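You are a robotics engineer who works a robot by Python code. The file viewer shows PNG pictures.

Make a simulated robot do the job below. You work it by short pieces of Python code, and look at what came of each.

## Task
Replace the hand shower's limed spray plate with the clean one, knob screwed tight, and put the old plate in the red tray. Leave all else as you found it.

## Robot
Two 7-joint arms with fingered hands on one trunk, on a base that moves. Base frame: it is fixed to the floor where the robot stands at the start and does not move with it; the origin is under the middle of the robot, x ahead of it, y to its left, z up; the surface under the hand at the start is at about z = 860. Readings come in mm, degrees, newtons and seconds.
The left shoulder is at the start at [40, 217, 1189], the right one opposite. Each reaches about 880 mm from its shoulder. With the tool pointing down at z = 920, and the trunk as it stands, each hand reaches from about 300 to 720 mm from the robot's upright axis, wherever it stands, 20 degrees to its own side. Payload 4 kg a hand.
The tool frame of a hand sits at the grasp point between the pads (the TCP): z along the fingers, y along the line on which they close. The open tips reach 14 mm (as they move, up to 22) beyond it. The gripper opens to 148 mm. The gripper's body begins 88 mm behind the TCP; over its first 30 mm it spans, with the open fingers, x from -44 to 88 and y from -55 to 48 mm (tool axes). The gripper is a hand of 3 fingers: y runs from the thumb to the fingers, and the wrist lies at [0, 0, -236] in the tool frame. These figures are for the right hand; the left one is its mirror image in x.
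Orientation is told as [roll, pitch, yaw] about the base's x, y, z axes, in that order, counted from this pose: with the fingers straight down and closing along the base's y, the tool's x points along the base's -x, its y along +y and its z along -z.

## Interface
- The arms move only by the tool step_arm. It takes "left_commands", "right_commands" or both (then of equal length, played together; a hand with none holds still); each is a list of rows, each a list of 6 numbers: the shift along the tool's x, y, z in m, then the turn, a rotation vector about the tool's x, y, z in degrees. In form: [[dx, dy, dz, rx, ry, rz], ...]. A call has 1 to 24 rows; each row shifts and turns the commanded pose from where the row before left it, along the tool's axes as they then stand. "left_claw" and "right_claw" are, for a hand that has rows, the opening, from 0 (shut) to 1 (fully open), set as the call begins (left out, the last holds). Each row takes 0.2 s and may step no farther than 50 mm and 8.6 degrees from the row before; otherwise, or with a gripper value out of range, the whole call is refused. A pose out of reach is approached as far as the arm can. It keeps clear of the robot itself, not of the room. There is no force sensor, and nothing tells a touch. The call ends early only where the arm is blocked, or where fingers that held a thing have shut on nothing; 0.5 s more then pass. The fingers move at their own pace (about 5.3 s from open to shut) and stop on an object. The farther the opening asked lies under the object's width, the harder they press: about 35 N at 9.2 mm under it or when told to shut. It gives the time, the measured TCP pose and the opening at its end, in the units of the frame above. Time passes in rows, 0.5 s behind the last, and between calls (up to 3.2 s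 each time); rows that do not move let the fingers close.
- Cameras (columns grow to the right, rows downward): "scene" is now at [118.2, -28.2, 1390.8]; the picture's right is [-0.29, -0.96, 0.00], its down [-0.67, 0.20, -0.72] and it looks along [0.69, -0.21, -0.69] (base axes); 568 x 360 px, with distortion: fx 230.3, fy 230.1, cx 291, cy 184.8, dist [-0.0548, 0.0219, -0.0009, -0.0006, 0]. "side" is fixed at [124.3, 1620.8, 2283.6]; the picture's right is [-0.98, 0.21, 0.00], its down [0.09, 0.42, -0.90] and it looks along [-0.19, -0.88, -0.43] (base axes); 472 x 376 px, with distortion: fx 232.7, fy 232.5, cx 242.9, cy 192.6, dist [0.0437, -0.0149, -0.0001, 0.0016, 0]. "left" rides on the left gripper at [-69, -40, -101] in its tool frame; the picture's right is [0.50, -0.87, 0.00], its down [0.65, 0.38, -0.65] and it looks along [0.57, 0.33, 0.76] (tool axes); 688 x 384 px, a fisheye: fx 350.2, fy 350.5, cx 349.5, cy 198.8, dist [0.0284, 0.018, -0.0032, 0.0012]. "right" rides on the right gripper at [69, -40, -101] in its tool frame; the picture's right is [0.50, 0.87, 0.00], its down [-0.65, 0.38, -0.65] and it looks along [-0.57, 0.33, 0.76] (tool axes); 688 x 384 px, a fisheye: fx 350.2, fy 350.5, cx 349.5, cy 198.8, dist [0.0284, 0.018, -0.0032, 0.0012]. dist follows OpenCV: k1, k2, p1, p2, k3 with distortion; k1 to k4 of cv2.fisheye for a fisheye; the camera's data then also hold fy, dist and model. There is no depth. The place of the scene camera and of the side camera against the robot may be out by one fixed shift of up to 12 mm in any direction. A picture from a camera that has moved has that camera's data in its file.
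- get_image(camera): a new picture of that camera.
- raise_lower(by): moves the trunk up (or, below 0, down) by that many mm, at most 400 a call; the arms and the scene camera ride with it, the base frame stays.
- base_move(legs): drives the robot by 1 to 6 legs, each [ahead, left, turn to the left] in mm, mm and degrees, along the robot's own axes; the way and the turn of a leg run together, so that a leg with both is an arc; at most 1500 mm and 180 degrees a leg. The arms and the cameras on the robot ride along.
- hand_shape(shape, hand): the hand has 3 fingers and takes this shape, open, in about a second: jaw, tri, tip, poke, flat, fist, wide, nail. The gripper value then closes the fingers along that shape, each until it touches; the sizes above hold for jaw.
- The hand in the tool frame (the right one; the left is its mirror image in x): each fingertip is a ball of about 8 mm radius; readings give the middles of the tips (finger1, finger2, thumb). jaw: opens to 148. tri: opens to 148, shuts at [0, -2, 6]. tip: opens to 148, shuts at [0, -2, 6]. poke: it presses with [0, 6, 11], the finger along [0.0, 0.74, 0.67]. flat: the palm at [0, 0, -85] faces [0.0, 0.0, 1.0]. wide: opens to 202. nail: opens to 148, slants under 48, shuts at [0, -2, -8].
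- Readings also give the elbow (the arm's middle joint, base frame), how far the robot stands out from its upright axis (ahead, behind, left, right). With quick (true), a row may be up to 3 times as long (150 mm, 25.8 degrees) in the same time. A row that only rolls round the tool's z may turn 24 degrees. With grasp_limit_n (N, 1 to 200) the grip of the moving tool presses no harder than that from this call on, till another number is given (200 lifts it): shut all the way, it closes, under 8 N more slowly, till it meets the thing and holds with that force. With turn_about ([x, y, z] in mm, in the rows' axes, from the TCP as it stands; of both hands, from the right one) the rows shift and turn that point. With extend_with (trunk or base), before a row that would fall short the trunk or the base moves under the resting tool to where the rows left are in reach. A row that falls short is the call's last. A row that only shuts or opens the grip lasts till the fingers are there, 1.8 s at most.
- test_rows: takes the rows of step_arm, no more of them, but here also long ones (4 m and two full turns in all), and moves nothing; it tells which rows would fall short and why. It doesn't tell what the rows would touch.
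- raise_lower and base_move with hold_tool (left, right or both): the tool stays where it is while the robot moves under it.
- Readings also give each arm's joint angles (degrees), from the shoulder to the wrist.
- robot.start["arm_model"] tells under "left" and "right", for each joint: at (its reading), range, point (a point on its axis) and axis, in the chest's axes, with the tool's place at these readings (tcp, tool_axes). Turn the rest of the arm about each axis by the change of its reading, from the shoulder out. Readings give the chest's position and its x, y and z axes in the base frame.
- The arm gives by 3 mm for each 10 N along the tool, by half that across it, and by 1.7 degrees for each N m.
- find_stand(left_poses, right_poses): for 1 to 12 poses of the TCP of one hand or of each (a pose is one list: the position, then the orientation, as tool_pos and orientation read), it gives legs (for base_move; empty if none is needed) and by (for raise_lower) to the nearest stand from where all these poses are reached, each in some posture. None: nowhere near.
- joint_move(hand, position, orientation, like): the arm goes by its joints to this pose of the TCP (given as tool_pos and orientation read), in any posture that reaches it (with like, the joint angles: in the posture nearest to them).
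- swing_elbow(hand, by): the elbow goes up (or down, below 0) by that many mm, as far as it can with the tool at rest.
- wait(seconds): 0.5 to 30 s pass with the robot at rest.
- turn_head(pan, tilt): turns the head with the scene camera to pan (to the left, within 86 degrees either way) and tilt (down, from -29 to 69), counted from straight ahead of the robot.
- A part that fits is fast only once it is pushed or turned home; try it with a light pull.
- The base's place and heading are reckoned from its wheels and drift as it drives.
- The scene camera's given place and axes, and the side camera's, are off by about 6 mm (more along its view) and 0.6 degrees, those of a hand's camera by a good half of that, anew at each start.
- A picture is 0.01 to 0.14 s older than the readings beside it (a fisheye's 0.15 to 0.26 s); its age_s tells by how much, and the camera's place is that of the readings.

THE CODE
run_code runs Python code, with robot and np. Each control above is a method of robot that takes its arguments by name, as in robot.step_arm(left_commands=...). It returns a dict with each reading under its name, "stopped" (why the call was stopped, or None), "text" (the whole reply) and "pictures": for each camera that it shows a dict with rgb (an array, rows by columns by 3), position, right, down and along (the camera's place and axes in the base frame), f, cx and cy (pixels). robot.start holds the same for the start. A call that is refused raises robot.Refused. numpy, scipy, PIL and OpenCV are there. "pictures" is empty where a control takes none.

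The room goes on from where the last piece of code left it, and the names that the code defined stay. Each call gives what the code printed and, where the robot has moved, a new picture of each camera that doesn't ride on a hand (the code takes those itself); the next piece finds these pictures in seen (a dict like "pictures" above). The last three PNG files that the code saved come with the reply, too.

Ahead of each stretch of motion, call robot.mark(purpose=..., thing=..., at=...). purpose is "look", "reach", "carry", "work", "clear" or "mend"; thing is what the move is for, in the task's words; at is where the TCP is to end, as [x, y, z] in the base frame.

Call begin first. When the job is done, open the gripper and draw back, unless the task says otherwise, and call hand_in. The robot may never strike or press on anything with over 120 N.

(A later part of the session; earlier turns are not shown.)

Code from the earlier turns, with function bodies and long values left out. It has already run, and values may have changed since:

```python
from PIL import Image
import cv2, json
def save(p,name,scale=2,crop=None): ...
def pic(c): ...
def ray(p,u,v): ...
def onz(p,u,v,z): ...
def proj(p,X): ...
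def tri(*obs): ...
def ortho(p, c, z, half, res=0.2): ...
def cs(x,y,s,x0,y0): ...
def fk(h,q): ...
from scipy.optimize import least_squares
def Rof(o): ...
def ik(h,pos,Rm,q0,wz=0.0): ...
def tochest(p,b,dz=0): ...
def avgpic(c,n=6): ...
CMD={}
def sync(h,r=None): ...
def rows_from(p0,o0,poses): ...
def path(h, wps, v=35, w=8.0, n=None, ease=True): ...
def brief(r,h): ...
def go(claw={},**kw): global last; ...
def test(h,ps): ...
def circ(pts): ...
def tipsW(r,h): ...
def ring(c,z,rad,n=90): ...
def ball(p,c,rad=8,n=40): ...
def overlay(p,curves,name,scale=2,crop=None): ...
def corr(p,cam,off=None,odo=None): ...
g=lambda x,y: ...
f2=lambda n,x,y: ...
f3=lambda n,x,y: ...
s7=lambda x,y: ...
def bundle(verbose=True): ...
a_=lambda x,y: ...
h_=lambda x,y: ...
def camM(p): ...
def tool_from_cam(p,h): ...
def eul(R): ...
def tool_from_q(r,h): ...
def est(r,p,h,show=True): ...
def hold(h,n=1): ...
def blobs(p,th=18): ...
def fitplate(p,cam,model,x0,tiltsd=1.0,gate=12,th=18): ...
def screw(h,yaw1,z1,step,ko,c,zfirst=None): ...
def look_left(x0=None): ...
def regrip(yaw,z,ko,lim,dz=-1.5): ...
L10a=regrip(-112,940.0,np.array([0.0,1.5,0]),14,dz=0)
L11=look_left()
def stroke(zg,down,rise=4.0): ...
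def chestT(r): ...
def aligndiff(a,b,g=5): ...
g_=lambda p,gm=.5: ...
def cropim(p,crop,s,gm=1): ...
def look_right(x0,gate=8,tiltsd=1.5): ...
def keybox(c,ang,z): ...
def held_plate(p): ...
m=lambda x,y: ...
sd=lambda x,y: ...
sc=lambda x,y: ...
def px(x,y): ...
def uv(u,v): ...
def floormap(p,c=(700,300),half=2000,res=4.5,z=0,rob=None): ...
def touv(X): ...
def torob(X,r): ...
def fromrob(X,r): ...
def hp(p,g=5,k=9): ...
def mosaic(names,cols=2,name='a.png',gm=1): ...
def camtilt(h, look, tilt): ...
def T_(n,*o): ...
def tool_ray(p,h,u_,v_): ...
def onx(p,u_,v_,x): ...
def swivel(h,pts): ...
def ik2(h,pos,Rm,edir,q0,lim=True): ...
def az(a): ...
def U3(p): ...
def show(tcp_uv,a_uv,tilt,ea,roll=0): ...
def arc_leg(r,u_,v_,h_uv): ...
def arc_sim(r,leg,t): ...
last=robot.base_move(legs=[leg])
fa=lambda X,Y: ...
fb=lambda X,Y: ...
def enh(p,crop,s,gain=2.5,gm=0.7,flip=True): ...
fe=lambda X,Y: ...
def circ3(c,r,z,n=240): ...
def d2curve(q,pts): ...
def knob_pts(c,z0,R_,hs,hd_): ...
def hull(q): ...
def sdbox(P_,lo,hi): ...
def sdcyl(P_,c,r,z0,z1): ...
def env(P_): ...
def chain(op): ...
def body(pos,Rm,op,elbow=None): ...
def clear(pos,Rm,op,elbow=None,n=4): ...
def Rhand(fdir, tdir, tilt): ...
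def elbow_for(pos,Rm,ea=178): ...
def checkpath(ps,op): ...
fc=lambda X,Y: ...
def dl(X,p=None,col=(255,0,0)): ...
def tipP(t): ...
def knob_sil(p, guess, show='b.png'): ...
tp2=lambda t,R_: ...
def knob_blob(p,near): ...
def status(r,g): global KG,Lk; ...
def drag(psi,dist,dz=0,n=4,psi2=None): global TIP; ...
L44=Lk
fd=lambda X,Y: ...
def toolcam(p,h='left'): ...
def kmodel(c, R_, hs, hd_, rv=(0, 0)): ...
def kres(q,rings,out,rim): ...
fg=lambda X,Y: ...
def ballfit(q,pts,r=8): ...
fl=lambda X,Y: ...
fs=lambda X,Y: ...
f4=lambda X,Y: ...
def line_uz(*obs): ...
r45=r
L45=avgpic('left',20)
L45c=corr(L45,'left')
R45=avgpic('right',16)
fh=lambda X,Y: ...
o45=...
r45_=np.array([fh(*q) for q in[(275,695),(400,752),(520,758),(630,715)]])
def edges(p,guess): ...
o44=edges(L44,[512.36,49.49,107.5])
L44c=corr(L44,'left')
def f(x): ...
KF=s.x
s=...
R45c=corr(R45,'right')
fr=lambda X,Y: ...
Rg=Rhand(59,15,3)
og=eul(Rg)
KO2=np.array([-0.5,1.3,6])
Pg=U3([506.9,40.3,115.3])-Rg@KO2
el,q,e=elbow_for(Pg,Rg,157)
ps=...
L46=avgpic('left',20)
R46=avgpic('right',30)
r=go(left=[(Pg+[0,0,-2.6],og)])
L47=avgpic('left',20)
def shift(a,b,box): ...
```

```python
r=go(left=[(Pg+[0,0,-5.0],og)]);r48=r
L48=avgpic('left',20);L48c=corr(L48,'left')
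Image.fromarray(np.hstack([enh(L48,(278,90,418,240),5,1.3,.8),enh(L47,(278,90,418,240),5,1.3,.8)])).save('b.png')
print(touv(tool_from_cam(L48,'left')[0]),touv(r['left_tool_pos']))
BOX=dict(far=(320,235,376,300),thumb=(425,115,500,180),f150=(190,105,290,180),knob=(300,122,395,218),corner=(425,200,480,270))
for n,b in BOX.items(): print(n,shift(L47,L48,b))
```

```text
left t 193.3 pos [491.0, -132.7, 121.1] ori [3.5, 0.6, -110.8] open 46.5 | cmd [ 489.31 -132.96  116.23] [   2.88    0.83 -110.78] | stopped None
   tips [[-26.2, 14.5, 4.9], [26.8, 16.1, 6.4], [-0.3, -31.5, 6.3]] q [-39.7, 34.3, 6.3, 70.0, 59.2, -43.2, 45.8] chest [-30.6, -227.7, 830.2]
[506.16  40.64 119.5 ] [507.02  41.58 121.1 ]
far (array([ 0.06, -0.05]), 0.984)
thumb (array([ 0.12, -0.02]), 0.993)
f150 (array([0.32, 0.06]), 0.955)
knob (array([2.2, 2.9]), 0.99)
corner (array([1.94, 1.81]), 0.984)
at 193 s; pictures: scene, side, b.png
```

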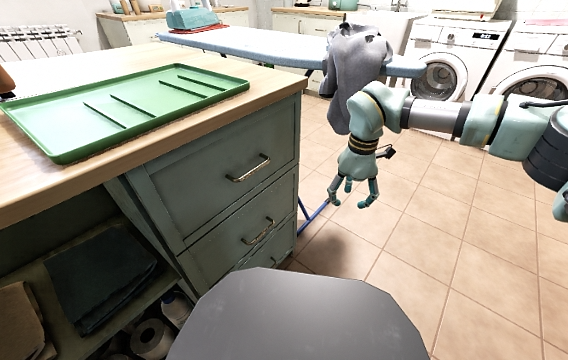

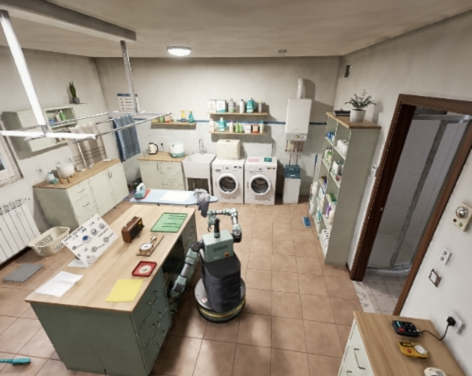

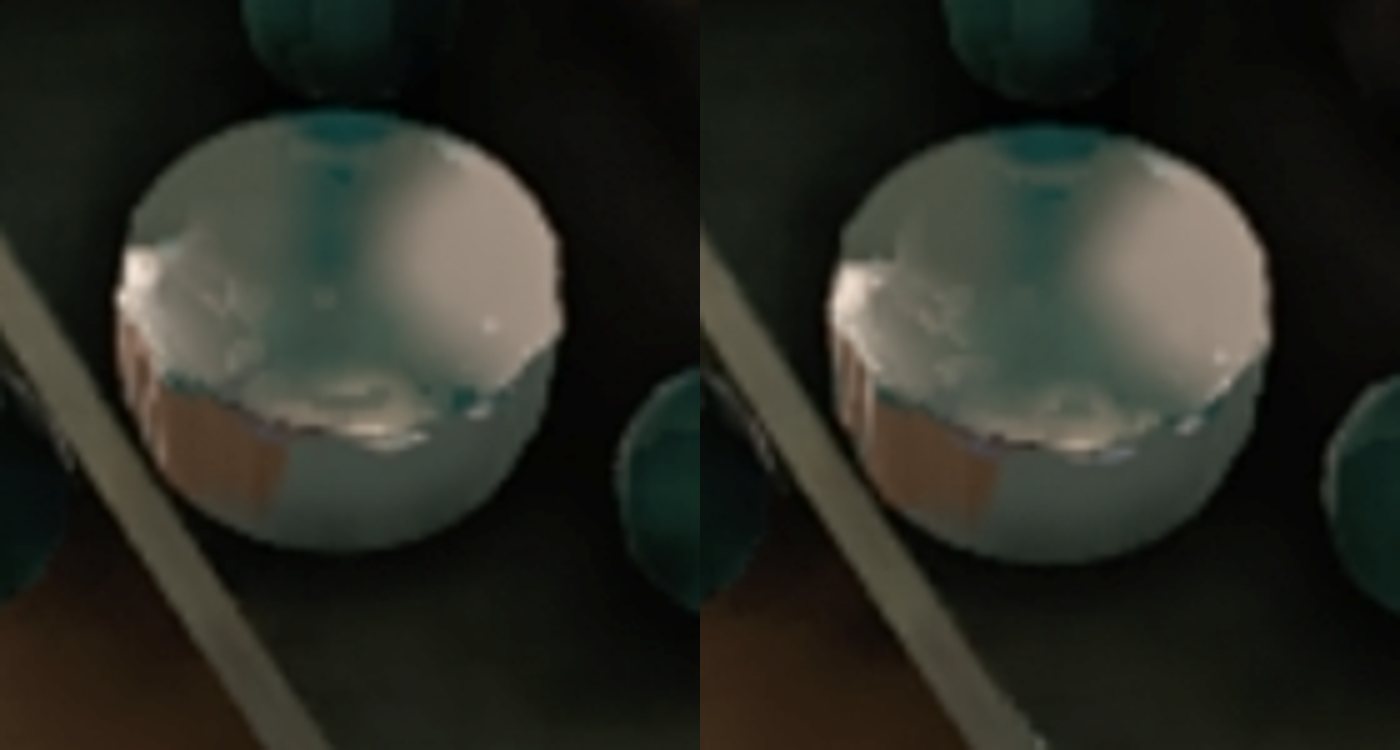

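```python
Pq=Pg+[0,0,-1.6]
r=go(left=[(Pq,og)]*6,claw={'left':26/148},grasp_limit_n=6);r49=r
L49=avgpic('left',20)
Image.fromarray(np.hstack([enh(L49,(258,80,438,260),4,1.5,.8),cropim(L11,(258,80,438,260),4,0.8)[::-1,::-1]])).save('b.png')
Image.fromarray(enh(L49,(0,0,688,384),2,1.6)).save('a.png')
```

```text
left t 194.8 pos [490.5, -132.6, 121.1] ori [3.0, 0.8, -110.7] open 27.8 | cmd [ 489.31 -132.96  119.63] [   2.88    0.83 -110.78] | stopped None
   tips [[-17.9, 10.1, 5.4], [16.4, 8.9, 4.7], [-0.3, -20.5, 5.0]] q [-39.9, 34.4, 6.3, 70.4, 59.0, -43.7, 46.5] chest [-30.0, -227.6, 830.1]
at 195 s; pictures: scene, side, b.png, a.png
```

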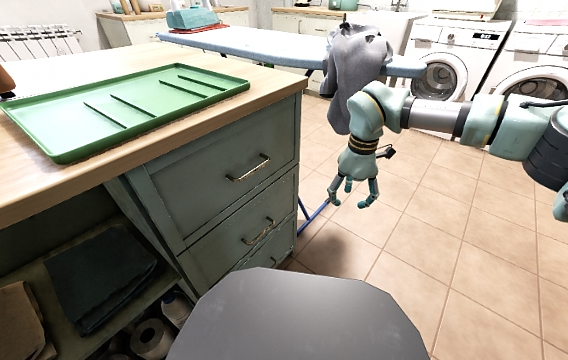

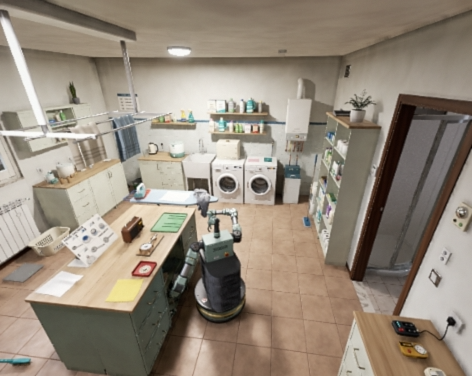

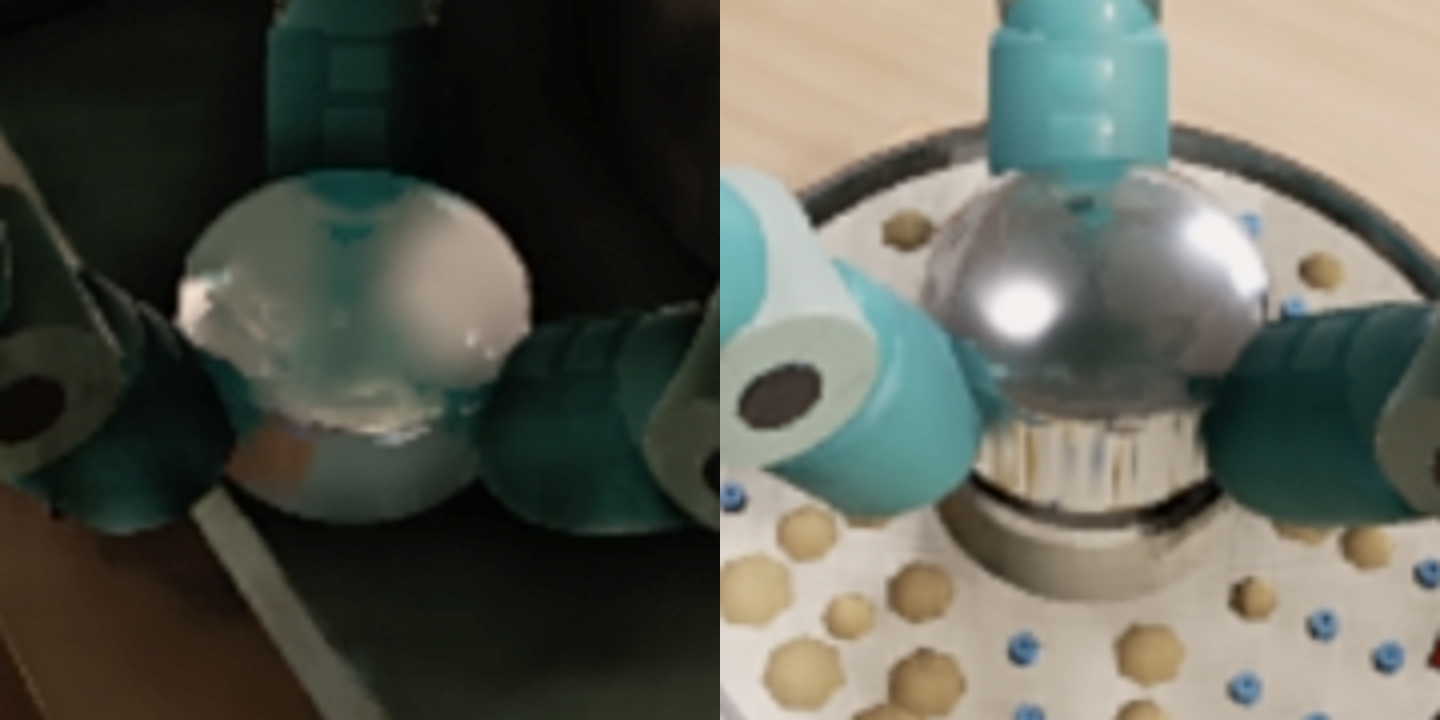

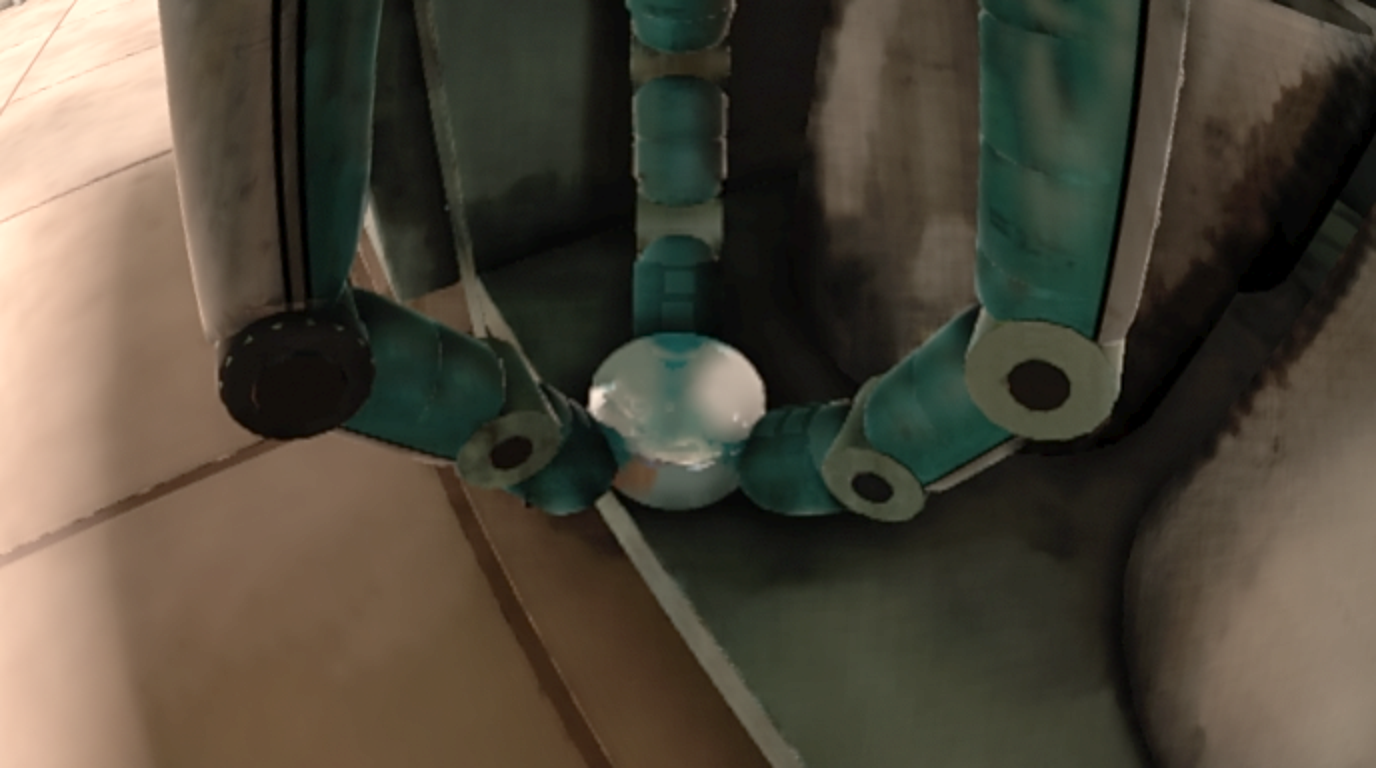

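```python
r=go(left=[(Pq+[0,0,2],og),(Pq+[0,0,5],og),(Pq+[0,0,8],og)]);r50=r
L50=avgpic('left',20)
BOX=dict(far=(320,222,376,300),thumb=(395,125,480,180),f150=(220,120,305,180),knob=(318,128,380,218),corner=(425,200,480,270))
for n,b in BOX.items(): print(n,shift(L49,L50,b))
Image.fromarray(np.hstack([enh(L50,(258,80,438,260),4,1.5,.8),enh(L49,(258,80,438,260),4,1.5,.8)])).save('b.png')
```

```text
left t 195.9 pos [490.4, -132.0, 129.3] ori [3.1, 0.8, -110.8] open 27.8 | cmd [ 489.31 -132.96  127.63] [   2.88    0.83 -110.78] | stopped None
   tips [[-17.9, 10.1, 5.4], [16.4, 8.9, 4.7], [-0.3, -20.5, 5.0]] q [-41.4, 34.6, 7.1, 73.1, 58.4, -44.9, 48.4] chest [-30.0, -227.6, 830.1]
far (array([ 0.24, -0.02]), 0.983)
thumb (array([0.16, 0.23]), 0.963)
f150 (array([-0.22, -0.16]), 0.976)
knob (array([-0.37, -0.26]), 0.983)
corner (array([-1.16, -3.73]), 0.854)
at 196 s; pictures: scene, side, b.png
```

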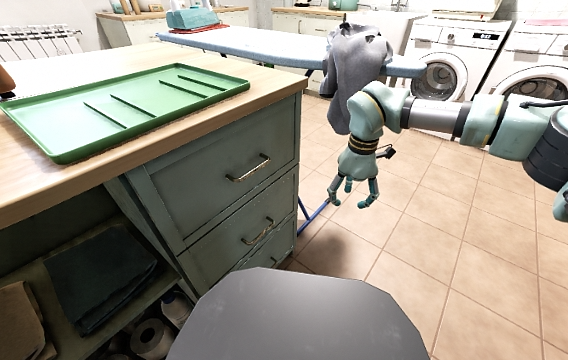

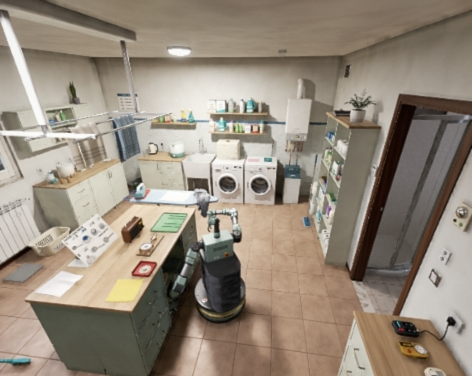

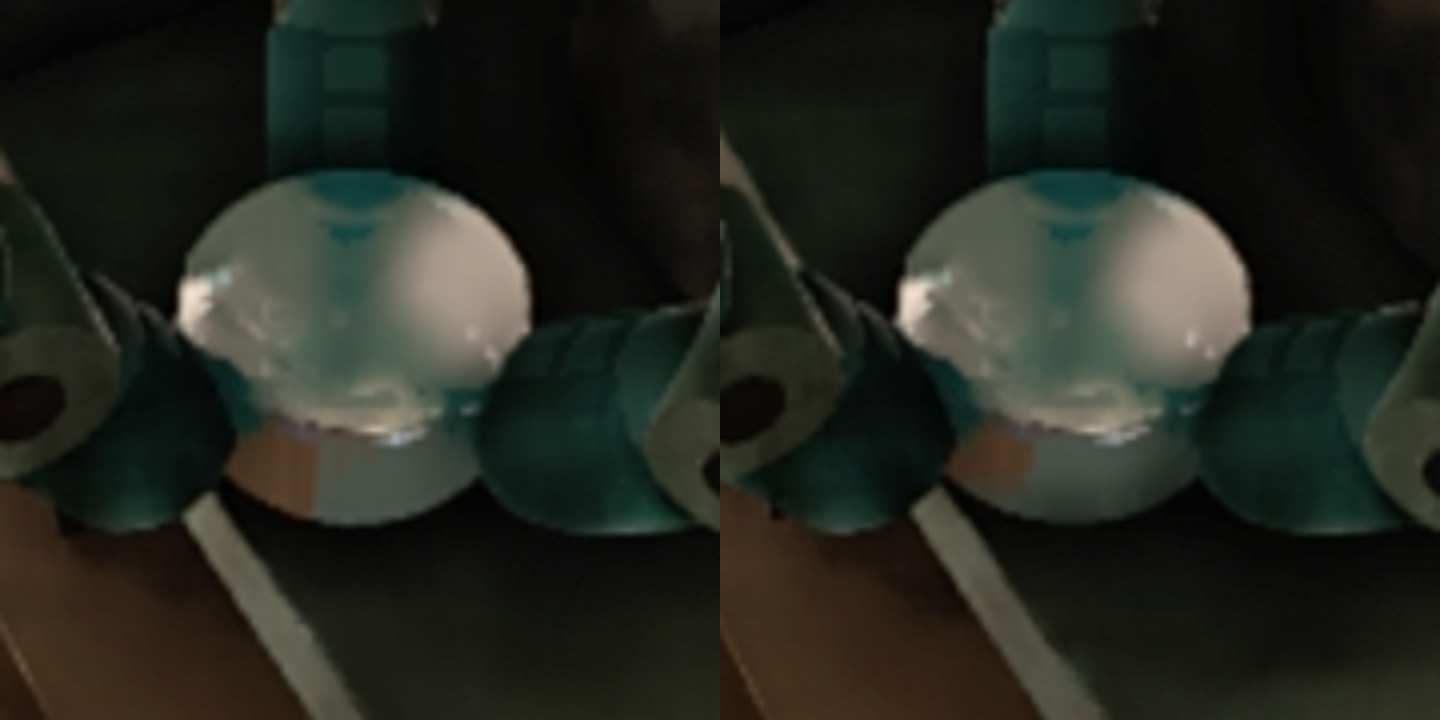

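```python
Pr=U3([372,35,175]);orr=np.array([0,0,og[2]])
ps=path('left',[(U3([465,36,140]),og),(Pr,orr)],v=22,w=4)
print(len(ps));test('left',ps)
robot.mark(purpose='carry',thing='knob',at=[float(x) for x in U3([672,-6,945])])
r=go(left=ps);r51=r
L51=avgpic('left',8)
print(touv(r['left_elbow']),torob(r['left_tool_pos'],r))
Image.fromarray(np.hstack([enh(L51,(258,80,438,260),4,1.0,.8),enh(L50,(258,80,438,260),4,1.5,.8)])).save('b.png')
Image.fromarray(enh(L51,(0,0,688,384),2,1.3)).save('a.png')
for dz in(0,100,200,300,358): print(clear(np.array(r['left_tool_pos'])+[0,0,dz],Rof(r['left_orientation']),28,np.array(r['left_elbow'])+[0,0,dz],2))
```

```text
8
every row is in reach
left fingertips at the last pose, as now bent (base frame): [[366.0, -114.0, 170.0], [378.0, -80.0, 171.0], [343.0, -86.0, 171.0]]
left t 198.1 pos [362.0, -93.9, 175.8] ori [-0.1, -0.3, -110.9] open 27.9 | cmd [361.92 -93.17 175.  ] [  -0.     -0.   -110.78] | stopped None
   tips [[-17.9, 10.1, 5.4], [17.9, 10.3, 5.9], [-0.3, -20.5, 5.0]] q [-57.4, 23.9, 10.4, 98.1, 45.4, -51.5, 62.1] chest [-30.4, -227.4, 830.1]
[246.32 161.14 629.1 ] [-49.44 411.34 175.8 ]
[(70.8, 'far_prox', 'drawer'), (72.1, 'far_mid', 'drawer')]
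[(70.8, 'far_prox', 'drawer'), (72.1, 'far_mid', 'drawer')]
[(70.8, 'far_prox', 'drawer'), (72.1, 'far_mid', 'drawer')]
[(70.8, 'far_prox', 'drawer'), (72.1, 'far_mid', 'drawer')]
[(50.8, 'forearm', 'top'), (52.8, 'wrist', 'top')]
at 198 s; pictures: scene, side, b.png, a.png
```

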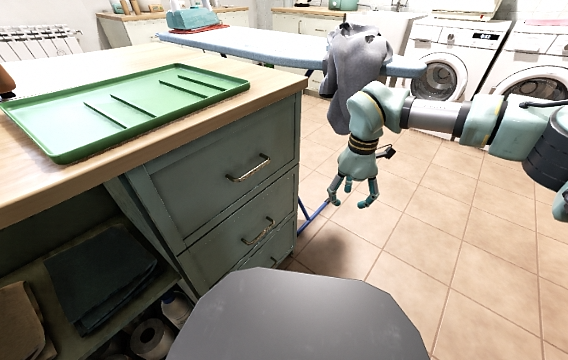

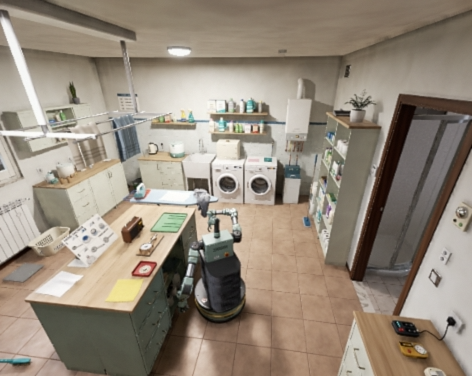

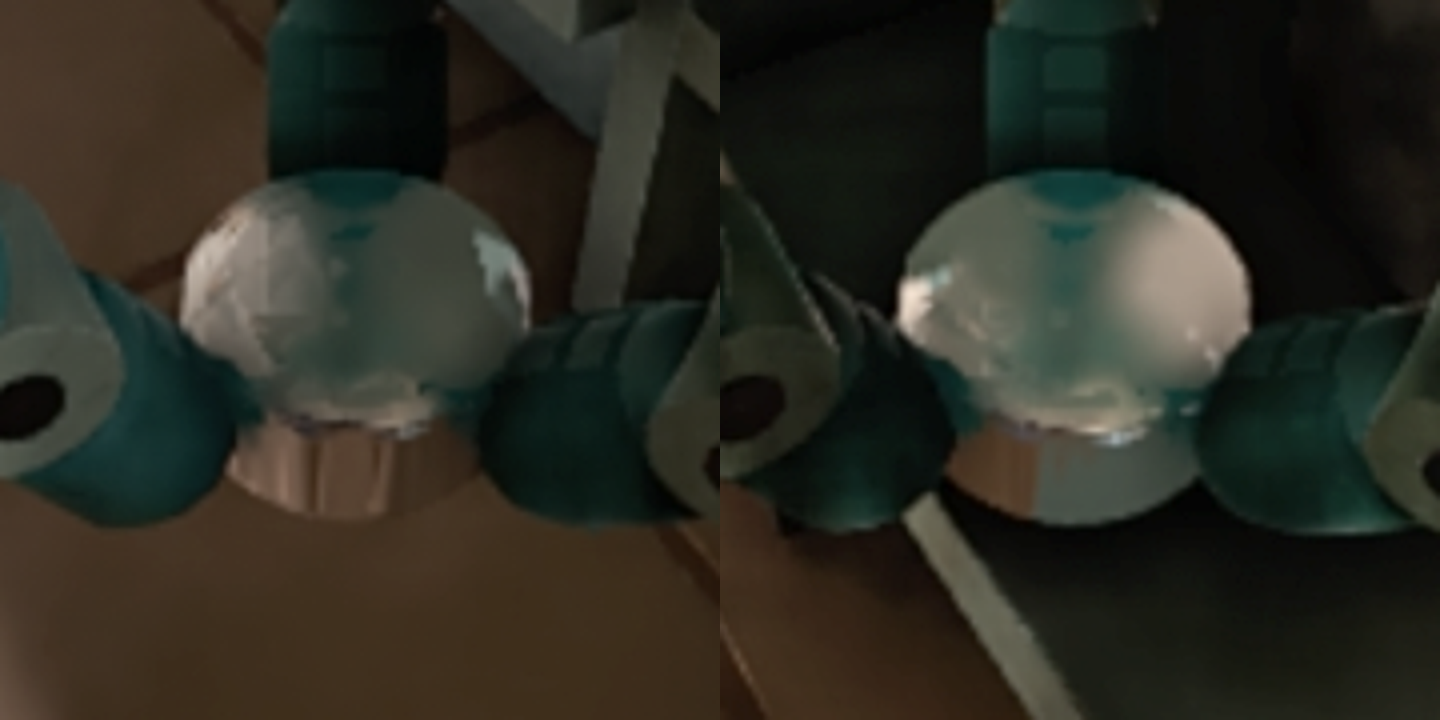

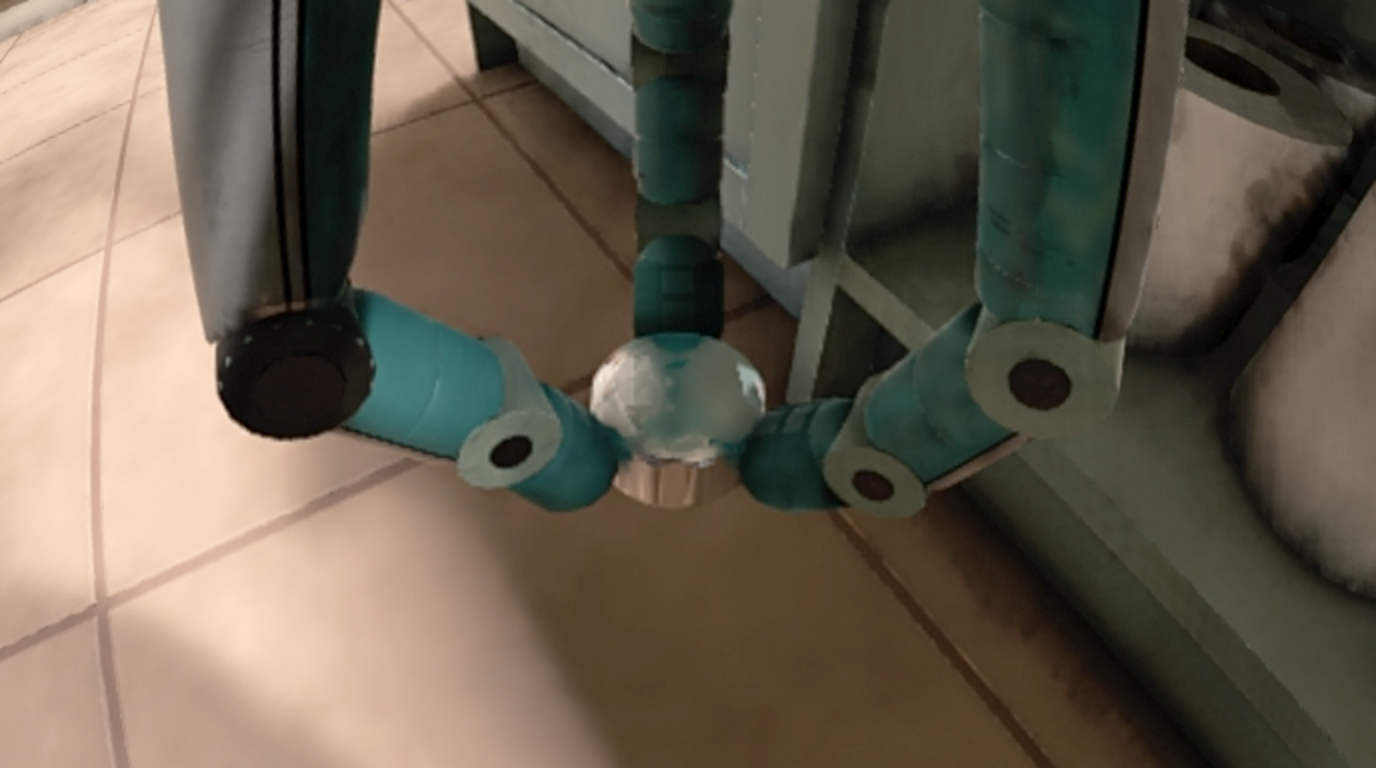

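```python
q=np.array(last['left_joint angles'])
for X,ed,psi in(([-49,411,533],[-1,.1,.1],-33),([60,560,760],[-1,.6,.1],-33),([150,630,960],[-.7,.7,.1],-33),([400,450,990],[-.2,1,.1],-33),([545,135,945],[0,1,.15],-33),([545,135,945],[0,1,.4],-33),([545,135,945],[0,1,-.2],-33)):
    q,e=ik2('left',np.array(X)-[6,0,1187],Rof([0,0,psi]),ed,q,False);print(X,q.round(),round(e,1))
hd=last['robot x, y, heading'][2]
def upway(r,dz,yaw_rel,end):
    hd=r['robot x, y, heading'][2];y0=CMD['left'][1][2];y1=yaw_rel+hd
    W=[([50,560,760],.25),([150,620,965],.5),([390,440,995],.78)]
    return path('left',[(fromrob(np.array(X)+[0,0,dz],r),[0,0,y0+(y1-y0)*t]) for X,t in W]+[(end,[0,0,y1])],v=45,w=6)
for yr in(-33,-20,-10,0):
    ps=upway(last,-358,yr,fromrob([545,135,975-358],last));print(yr,len(ps))
    test('left',ps[1::2] if len(ps)%2==0 else ps[::2])
```

```text
[-49, 411, 533] [-57.  20.  15.  98.  47. -56.  57.] 0.0
[60, 560, 760] [-66.  40.  51. 117.  91. -95.  71.] 0.1
[150, 630, 960] [ -66.   59.   83.  109.  134. -136.   97.] 0.1
[400, 450, 990] [ -62.  104.   63.  109.  131. -108.  122.] 0.0
[545, 135, 945] [-66. 147.  54. 101. 126. -70. 135.] 61.1
[545, 135, 945] [-66. 147.  54. 101. 126. -70. 135.] 61.1
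[545, 135, 945] [-66. 147.  54. 101. 126. -70. 135.] 61.1
-33 28
left hand would fall short: row 14 (row 14: joint 1, 2 at its end (1 is at the shoulder); short by 68.0 mm and 0.0 degrees; another posture of the arm reaches the last pose; with extend_with the robot looks for a place from which the rows are in reach)
left fingertips at the last pose, as now bent (base frame): [[218.0, -752.0, 613.0], [231.0, -719.0, 613.0], [195.0, -724.0, 614.0]]
-20 28
left hand would fall short: row 14 (row 14: joint 1, 2 at its end (1 is at the shoulder); short by 68.0 mm and 0.0 degrees; another posture of the arm reaches the last pose; with extend_with the robot looks for a place from which the rows are in reach)
left fingertips at the last pose, as now bent (base frame): [[223.0, -751.0, 613.0], [228.0, -715.0, 613.0], [194.0, -729.0, 614.0]]
-10 28
left hand would fall short: row 14 (row 14: joint 1, 2 at its end (1 is at the shoulder); short by 68.0 mm and 0.0 degrees; another posture of the arm reaches the last pose; with extend_with the robot looks for a place from which the rows are in reach)
left fingertips at the last pose, as now bent (base frame): [[226.0, -749.0, 613.0], [224.0, -713.0, 613.0], [194.0, -732.0, 614.0]]
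0 28
left hand would fall short: row 14 (row 14: joint 1, 2 at its end (1 is at the shoulder); short by 68.0 mm and 2.0 degrees; another posture of the arm reaches the last pose; with extend_with the robot looks for a place from which the rows are in reach)
left fingertips at the last pose, as now bent (base frame): [[229.0, -747.0, 613.0], [221.0, -712.0, 613.0], [194.0, -736.0, 614.0]]
at 198 s; pictures: scene, side
```

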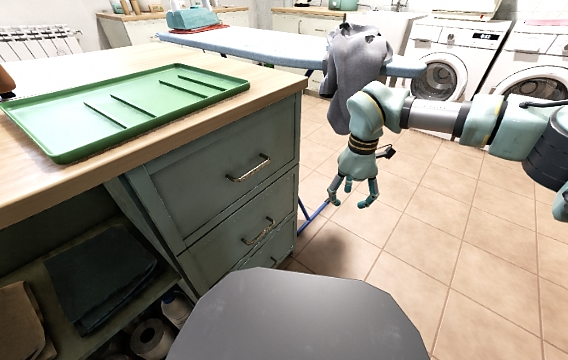

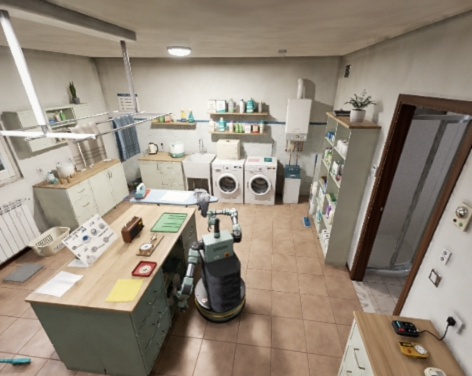

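```python
def upway(r,dz,yaw_rel,end,W):
    hd=r['robot x, y, heading'][2];y0=CMD['left'][1][2];y1=yaw_rel+hd
    return path('left',[(fromrob(np.array(X)+[0,0,dz],r),[0,0,y0+(y1-y0)*t]) for X,t in W]+[(end,[0,0,y1])],v=45,w=6)
WA=[([200,480,570],.25),([235,600,780],.4),([245,630,960],.55),([400,440,995],.78)]
WB=[([180,520,570],.25),([220,690,780],.4),([235,720,960],.55),([420,470,995],.78)]
WC=[([170,500,500],.25),([220,700,720],.4),([235,760,955],.55),([440,500,995],.78)]
for W in(WA,WB,WC):
    q=np.array(last['left_joint angles'])
    for X,ed in zip([w[0] for w in W]+[[555,135,945]],([-1,.6,0],[-1,.6,-.2],[-.8,.4,-.1],[-.5,.8,0],[0,1,.1])):
        q,e=ik2('left',np.array(X)-[6,0,1187],Rof([0,0,-33]),ed,q,False);print(X,q.round(),round(e,1))
    ps=upway(last,-358,-33,fromrob([555,135,975-358],last),W);print(len(ps))
    test('left',ps[1::2] if len(ps)%2==0 else ps[::2])
```

```text
[200, 480, 570] [-26.  48.  -5.  93.  65. -74.  84.] 0.0
[235, 600, 780] [ -39.   62.   33.  100.   99. -102.   84.] 0.0
[245, 630, 960] [ -66.   74.   76.  101.  129. -125.   95.] 0.0
[400, 440, 995] [ -66.  104.   69.  110.  132. -110.  125.] 0.0
[555, 135, 945] [-66. 147.  54. 100. 126. -69. 133.] 65.9
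30
left hand would fall short: row 14, 15 (row 14: joint 1, 2 at its end (1 is at the shoulder); short by 6.0 mm and 0.0 degrees; another posture of the arm reaches the last pose; with extend_with the robot looks for a place from which the rows are in reach)
left fingertips at the last pose, as now bent (base frame): [[220.0, -762.0, 613.0], [233.0, -728.0, 613.0], [198.0, -734.0, 614.0]]
[180, 520, 570] [-29.  50.  -1.  88.  69. -69.  76.] 0.0
[220, 690, 780] [-38.  66.  34.  80. 102. -98.  64.] 0.0
[235, 720, 960] [ -66.   77.   76.   78.  125. -122.   75.] 0.0
[420, 470, 995] [ -66.  105.   68.  102.  132. -109.  118.] 0.0
[555, 135, 945] [-66. 147.  54. 100. 126. -69. 133.] 65.9
33
left hand would fall short: row 16, 17 (row 16: joint 1, 2 at its end (1 is at the shoulder); short by 10.0 mm and 0.0 degrees; another posture of the arm reaches the last pose; with extend_with the robot looks for a place from which the rows are in reach)
left fingertips at the last pose, as now bent (base frame): [[220.0, -762.0, 613.0], [233.0, -728.0, 613.0], [197.0, -734.0, 614.0]]
[170, 500, 500] [-22.  44. -11.  75.  63. -59.  69.] 0.0
[220, 700, 720] [-26.  64.  20.  69.  97. -89.  55.] 0.0
[235, 760, 955] [ -66.   81.   73.   65.  123. -117.   63.] 0.0
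[440, 500, 995] [ -66.  107.   66.   93.  132. -108.  110.] 0.0
[555, 135, 945] [-66. 147.  54. 100. 126. -69. 133.] 65.9
35
every row is in reach
left fingertips at the last pose, as now bent (base frame): [[220.0, -762.0, 613.0], [233.0, -728.0, 613.0], [198.0, -734.0, 614.0]]
at 198 s; pictures: scene, side
```

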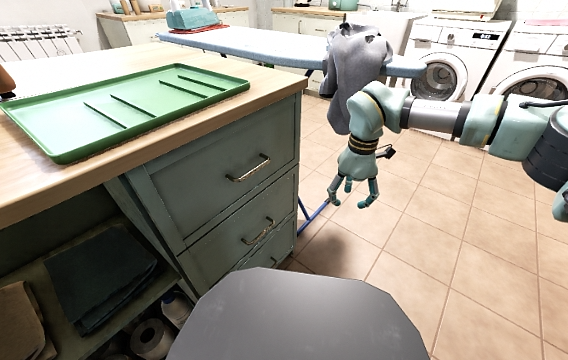

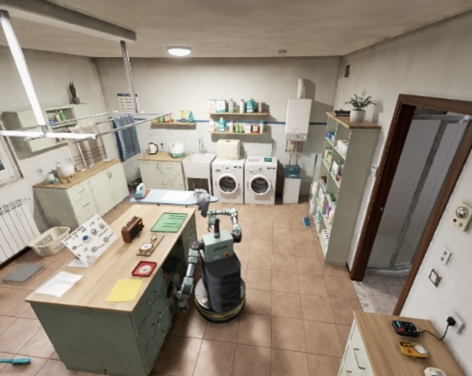

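```python
WD=[([260,470,560],.25),([430,570,770],.4),([445,600,965],.55),([530,340,1000],.78)]
q=np.array(last['left_joint angles'])
for X,ed in zip([w[0] for w in WD]+[[600,0,945]],([-1,.6,0],[-.8,.6,-.2],[-.7,.7,-.1],[-.2,.8,0],[.3,1,.1])):
    q,e=ik2('left',np.array(X)-[6,0,1187],Rof([0,0,-33]),ed,q+[25,0,-25,0,0,0,0],False);print(X,q.round(),round(e,1))
for yr in(-33,-10,10,25):
    ps=upway(last,-358,yr,fromrob([600,0,975-358],last),WD);print(yr,len(ps))
    test('left',ps[1::2] if len(ps)%2==0 else ps[::2])
leg=arc_leg(last,92,-161,15);print(leg)
pts={k:torob(last[k],last)+[0,0,358] for k in('right_tool_pos','right_elbow','left_tool_pos','left_elbow')}
for t in (0,.25,.5,.75,1):
    s=arc_sim(last,leg,t);print(t,{k:touv(fromrob(v,s)).round().tolist() for k,v in pts.items()})
print([touv(fromrob(w[0],s)).round() for w in WD])
```

```text
[260, 470, 560] [-12.  47. -15.  86.  67. -76.  86.] 0.0
[430, 570, 770] [  30.   62.  -32.   73.   99. -102.   87.] 0.0
[445, 600, 965] [  83.   74.  -78.   72.  125. -116.   94.] 0.0
[530, 340, 1000] [  97.   51.  -92.   88.  132. -114.  132.] 0.0
[600, 0, 945] [  91.    2.  -95.   54.  127. -105.  142.] 0.0
-33 34
every row is in reach
left fingertips at the last pose, as now bent (base frame): [[97.0, -834.0, 613.0], [110.0, -800.0, 613.0], [75.0, -806.0, 614.0]]
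-10 34
every row is in reach
left fingertips at the last pose, as now bent (base frame): [[105.0, -831.0, 613.0], [103.0, -795.0, 613.0], [73.0, -814.0, 614.0]]
10 34
every row is in reach
left fingertips at the last pose, as now bent (base frame): [[110.0, -826.0, 613.0], [97.0, -793.0, 613.0], [75.0, -821.0, 614.0]]
25 34
left hand would fall short: row 17 (row 17: joint 5, 7 at its end (1 is at the shoulder); short by 35.0 mm and 2.0 degrees; another posture of the arm reaches the last pose; with extend_with the robot looks for a place from which the rows are in reach)
left fingertips at the last pose, as now bent (base frame): [[113.0, -822.0, 613.0], [92.0, -793.0, 613.0], [78.0, -826.0, 614.0]]
[18.530180617583813, 79.85903785934583, 73.3]
0 {'right_tool_pos': [264.0, -735.0, 988.0], 'right_elbow': [-18.0, -720.0, 1260.0], 'left_tool_pos': [372.0, 34.0, 534.0], 'left_elbow': [246.0, 161.0, 987.0]}
0.25 {'right_tool_pos': [432.0, -632.0, 988.0], 'right_elbow': [159.0, -706.0, 1260.0], 'left_tool_pos': [293.0, 133.0, 534.0], 'left_elbow': [133.0, 213.0, 987.0]}
0.5 {'right_tool_pos': [558.0, -481.0, 988.0], 'right_elbow': [323.0, -637.0, 1260.0], 'left_tool_pos': [186.0, 201.0, 534.0], 'left_elbow': [10.0, 227.0, 987.0]}
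0.75 {'right_tool_pos': [631.0, -298.0, 988.0], 'right_elbow': [457.0, -520.0, 1260.0], 'left_tool_pos': [64.0, 232.0, 534.0], 'left_elbow': [-112.0, 202.0, 987.0]}
1 {'right_tool_pos': [643.0, -102.0, 988.0], 'right_elbow': [548.0, -367.0, 1260.0], 'left_tool_pos': [-62.0, 224.0, 534.0], 'left_elbow': [-220.0, 139.0, 987.0]}
[array([221., 360., 560.]), array([360., 501., 770.]), array([366., 534., 965.]), array([ 516.,  305., 1000.])]
at 198 s; pictures: scene, side
```

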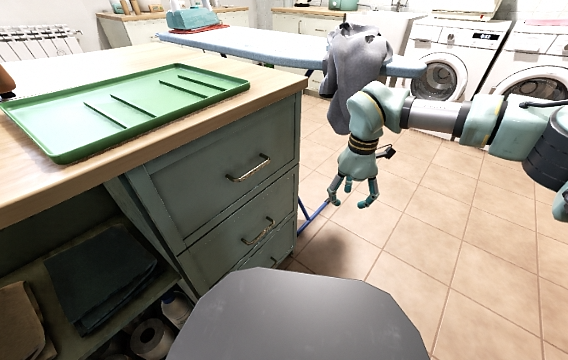

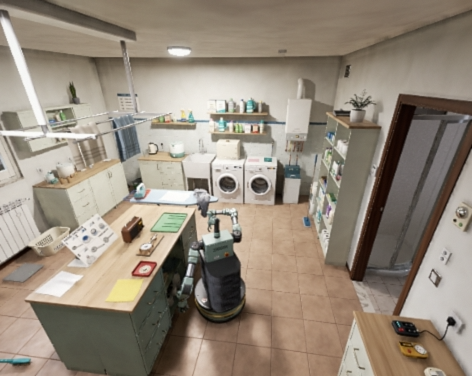

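```python
last=robot.raise_lower(by=358);print(last['stopped'],last['left_opening'],last['right_tool_pos'],last['time'])
assert last['left_opening']>26.8 and last['right_tool_pos'][2]>975
leg=arc_leg(last,92,-166,16)
last=robot.base_move(legs=[leg]);print(last['text']);r52=last
sync('left');sync('right')
L52=avgpic('left',8);R52=avgpic('right',8);S52=avgpic('scene',6)
Image.fromarray(np.hstack([enh(L52,(258,80,438,260),4,1.0,.9),enh(L51,(258,80,438,260),4,1.3,.8)])).save('b.png')
save(R52,'a.png',2);save(S52,'c.png',2.5)
```

```text
None 27.9 [-1.6, -781.6, 984.5] 202.9
time: 206.7
left_tool_pos: [8.5, 228.4, 532.3]
left_orientation: [-0.2, -0.3, -36.0]
left_opening: 28.2
left_shape: jaw
left_fingertips: [[-17.6, 10.6, 4.9], [17.0, 9.0, 5.1], [-0.3, -20.5, 5.0]]
left_joint angles: [-57.5, 24.0, 10.4, 97.9, 45.6, -51.4, 61.9]
left_elbow: [-169.9, 198.1, 983.4]
right_tool_pos: [575.1, -303.8, 987.0]
right_orientation: [-0.2, -0.8, 88.0]
right_opening: 49.8
right_shape: jaw
right_fingertips: [[28.9, 16.9, 5.2], [-27.9, 16.7, 5.5], [0.2, -32.9, 6.4]]
right_joint angles: [102.7, 20.1, -104.6, 83.4, -106.2, 96.8, 30.0]
right_elbow: [399.9, -525.7, 1259.5]
trunk travel left (down, up): [-359.0, 147.0]
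robot x, y, heading: [32.1, -183.4, -3.4]
stands out: [621.0, 299.0, 471.0, 388.0]
chest position: [34.7, -185.4, 1188.0]
chest axes: [[0.9981, -0.0614, -0.002], [0.0614, 0.9981, -0.0006], [0.002, 0.0005, 1.0]]
head pan, tilt: [8.1, 42.0]
at 207 s; pictures: scene, side, b.png, a.png, c.png
```

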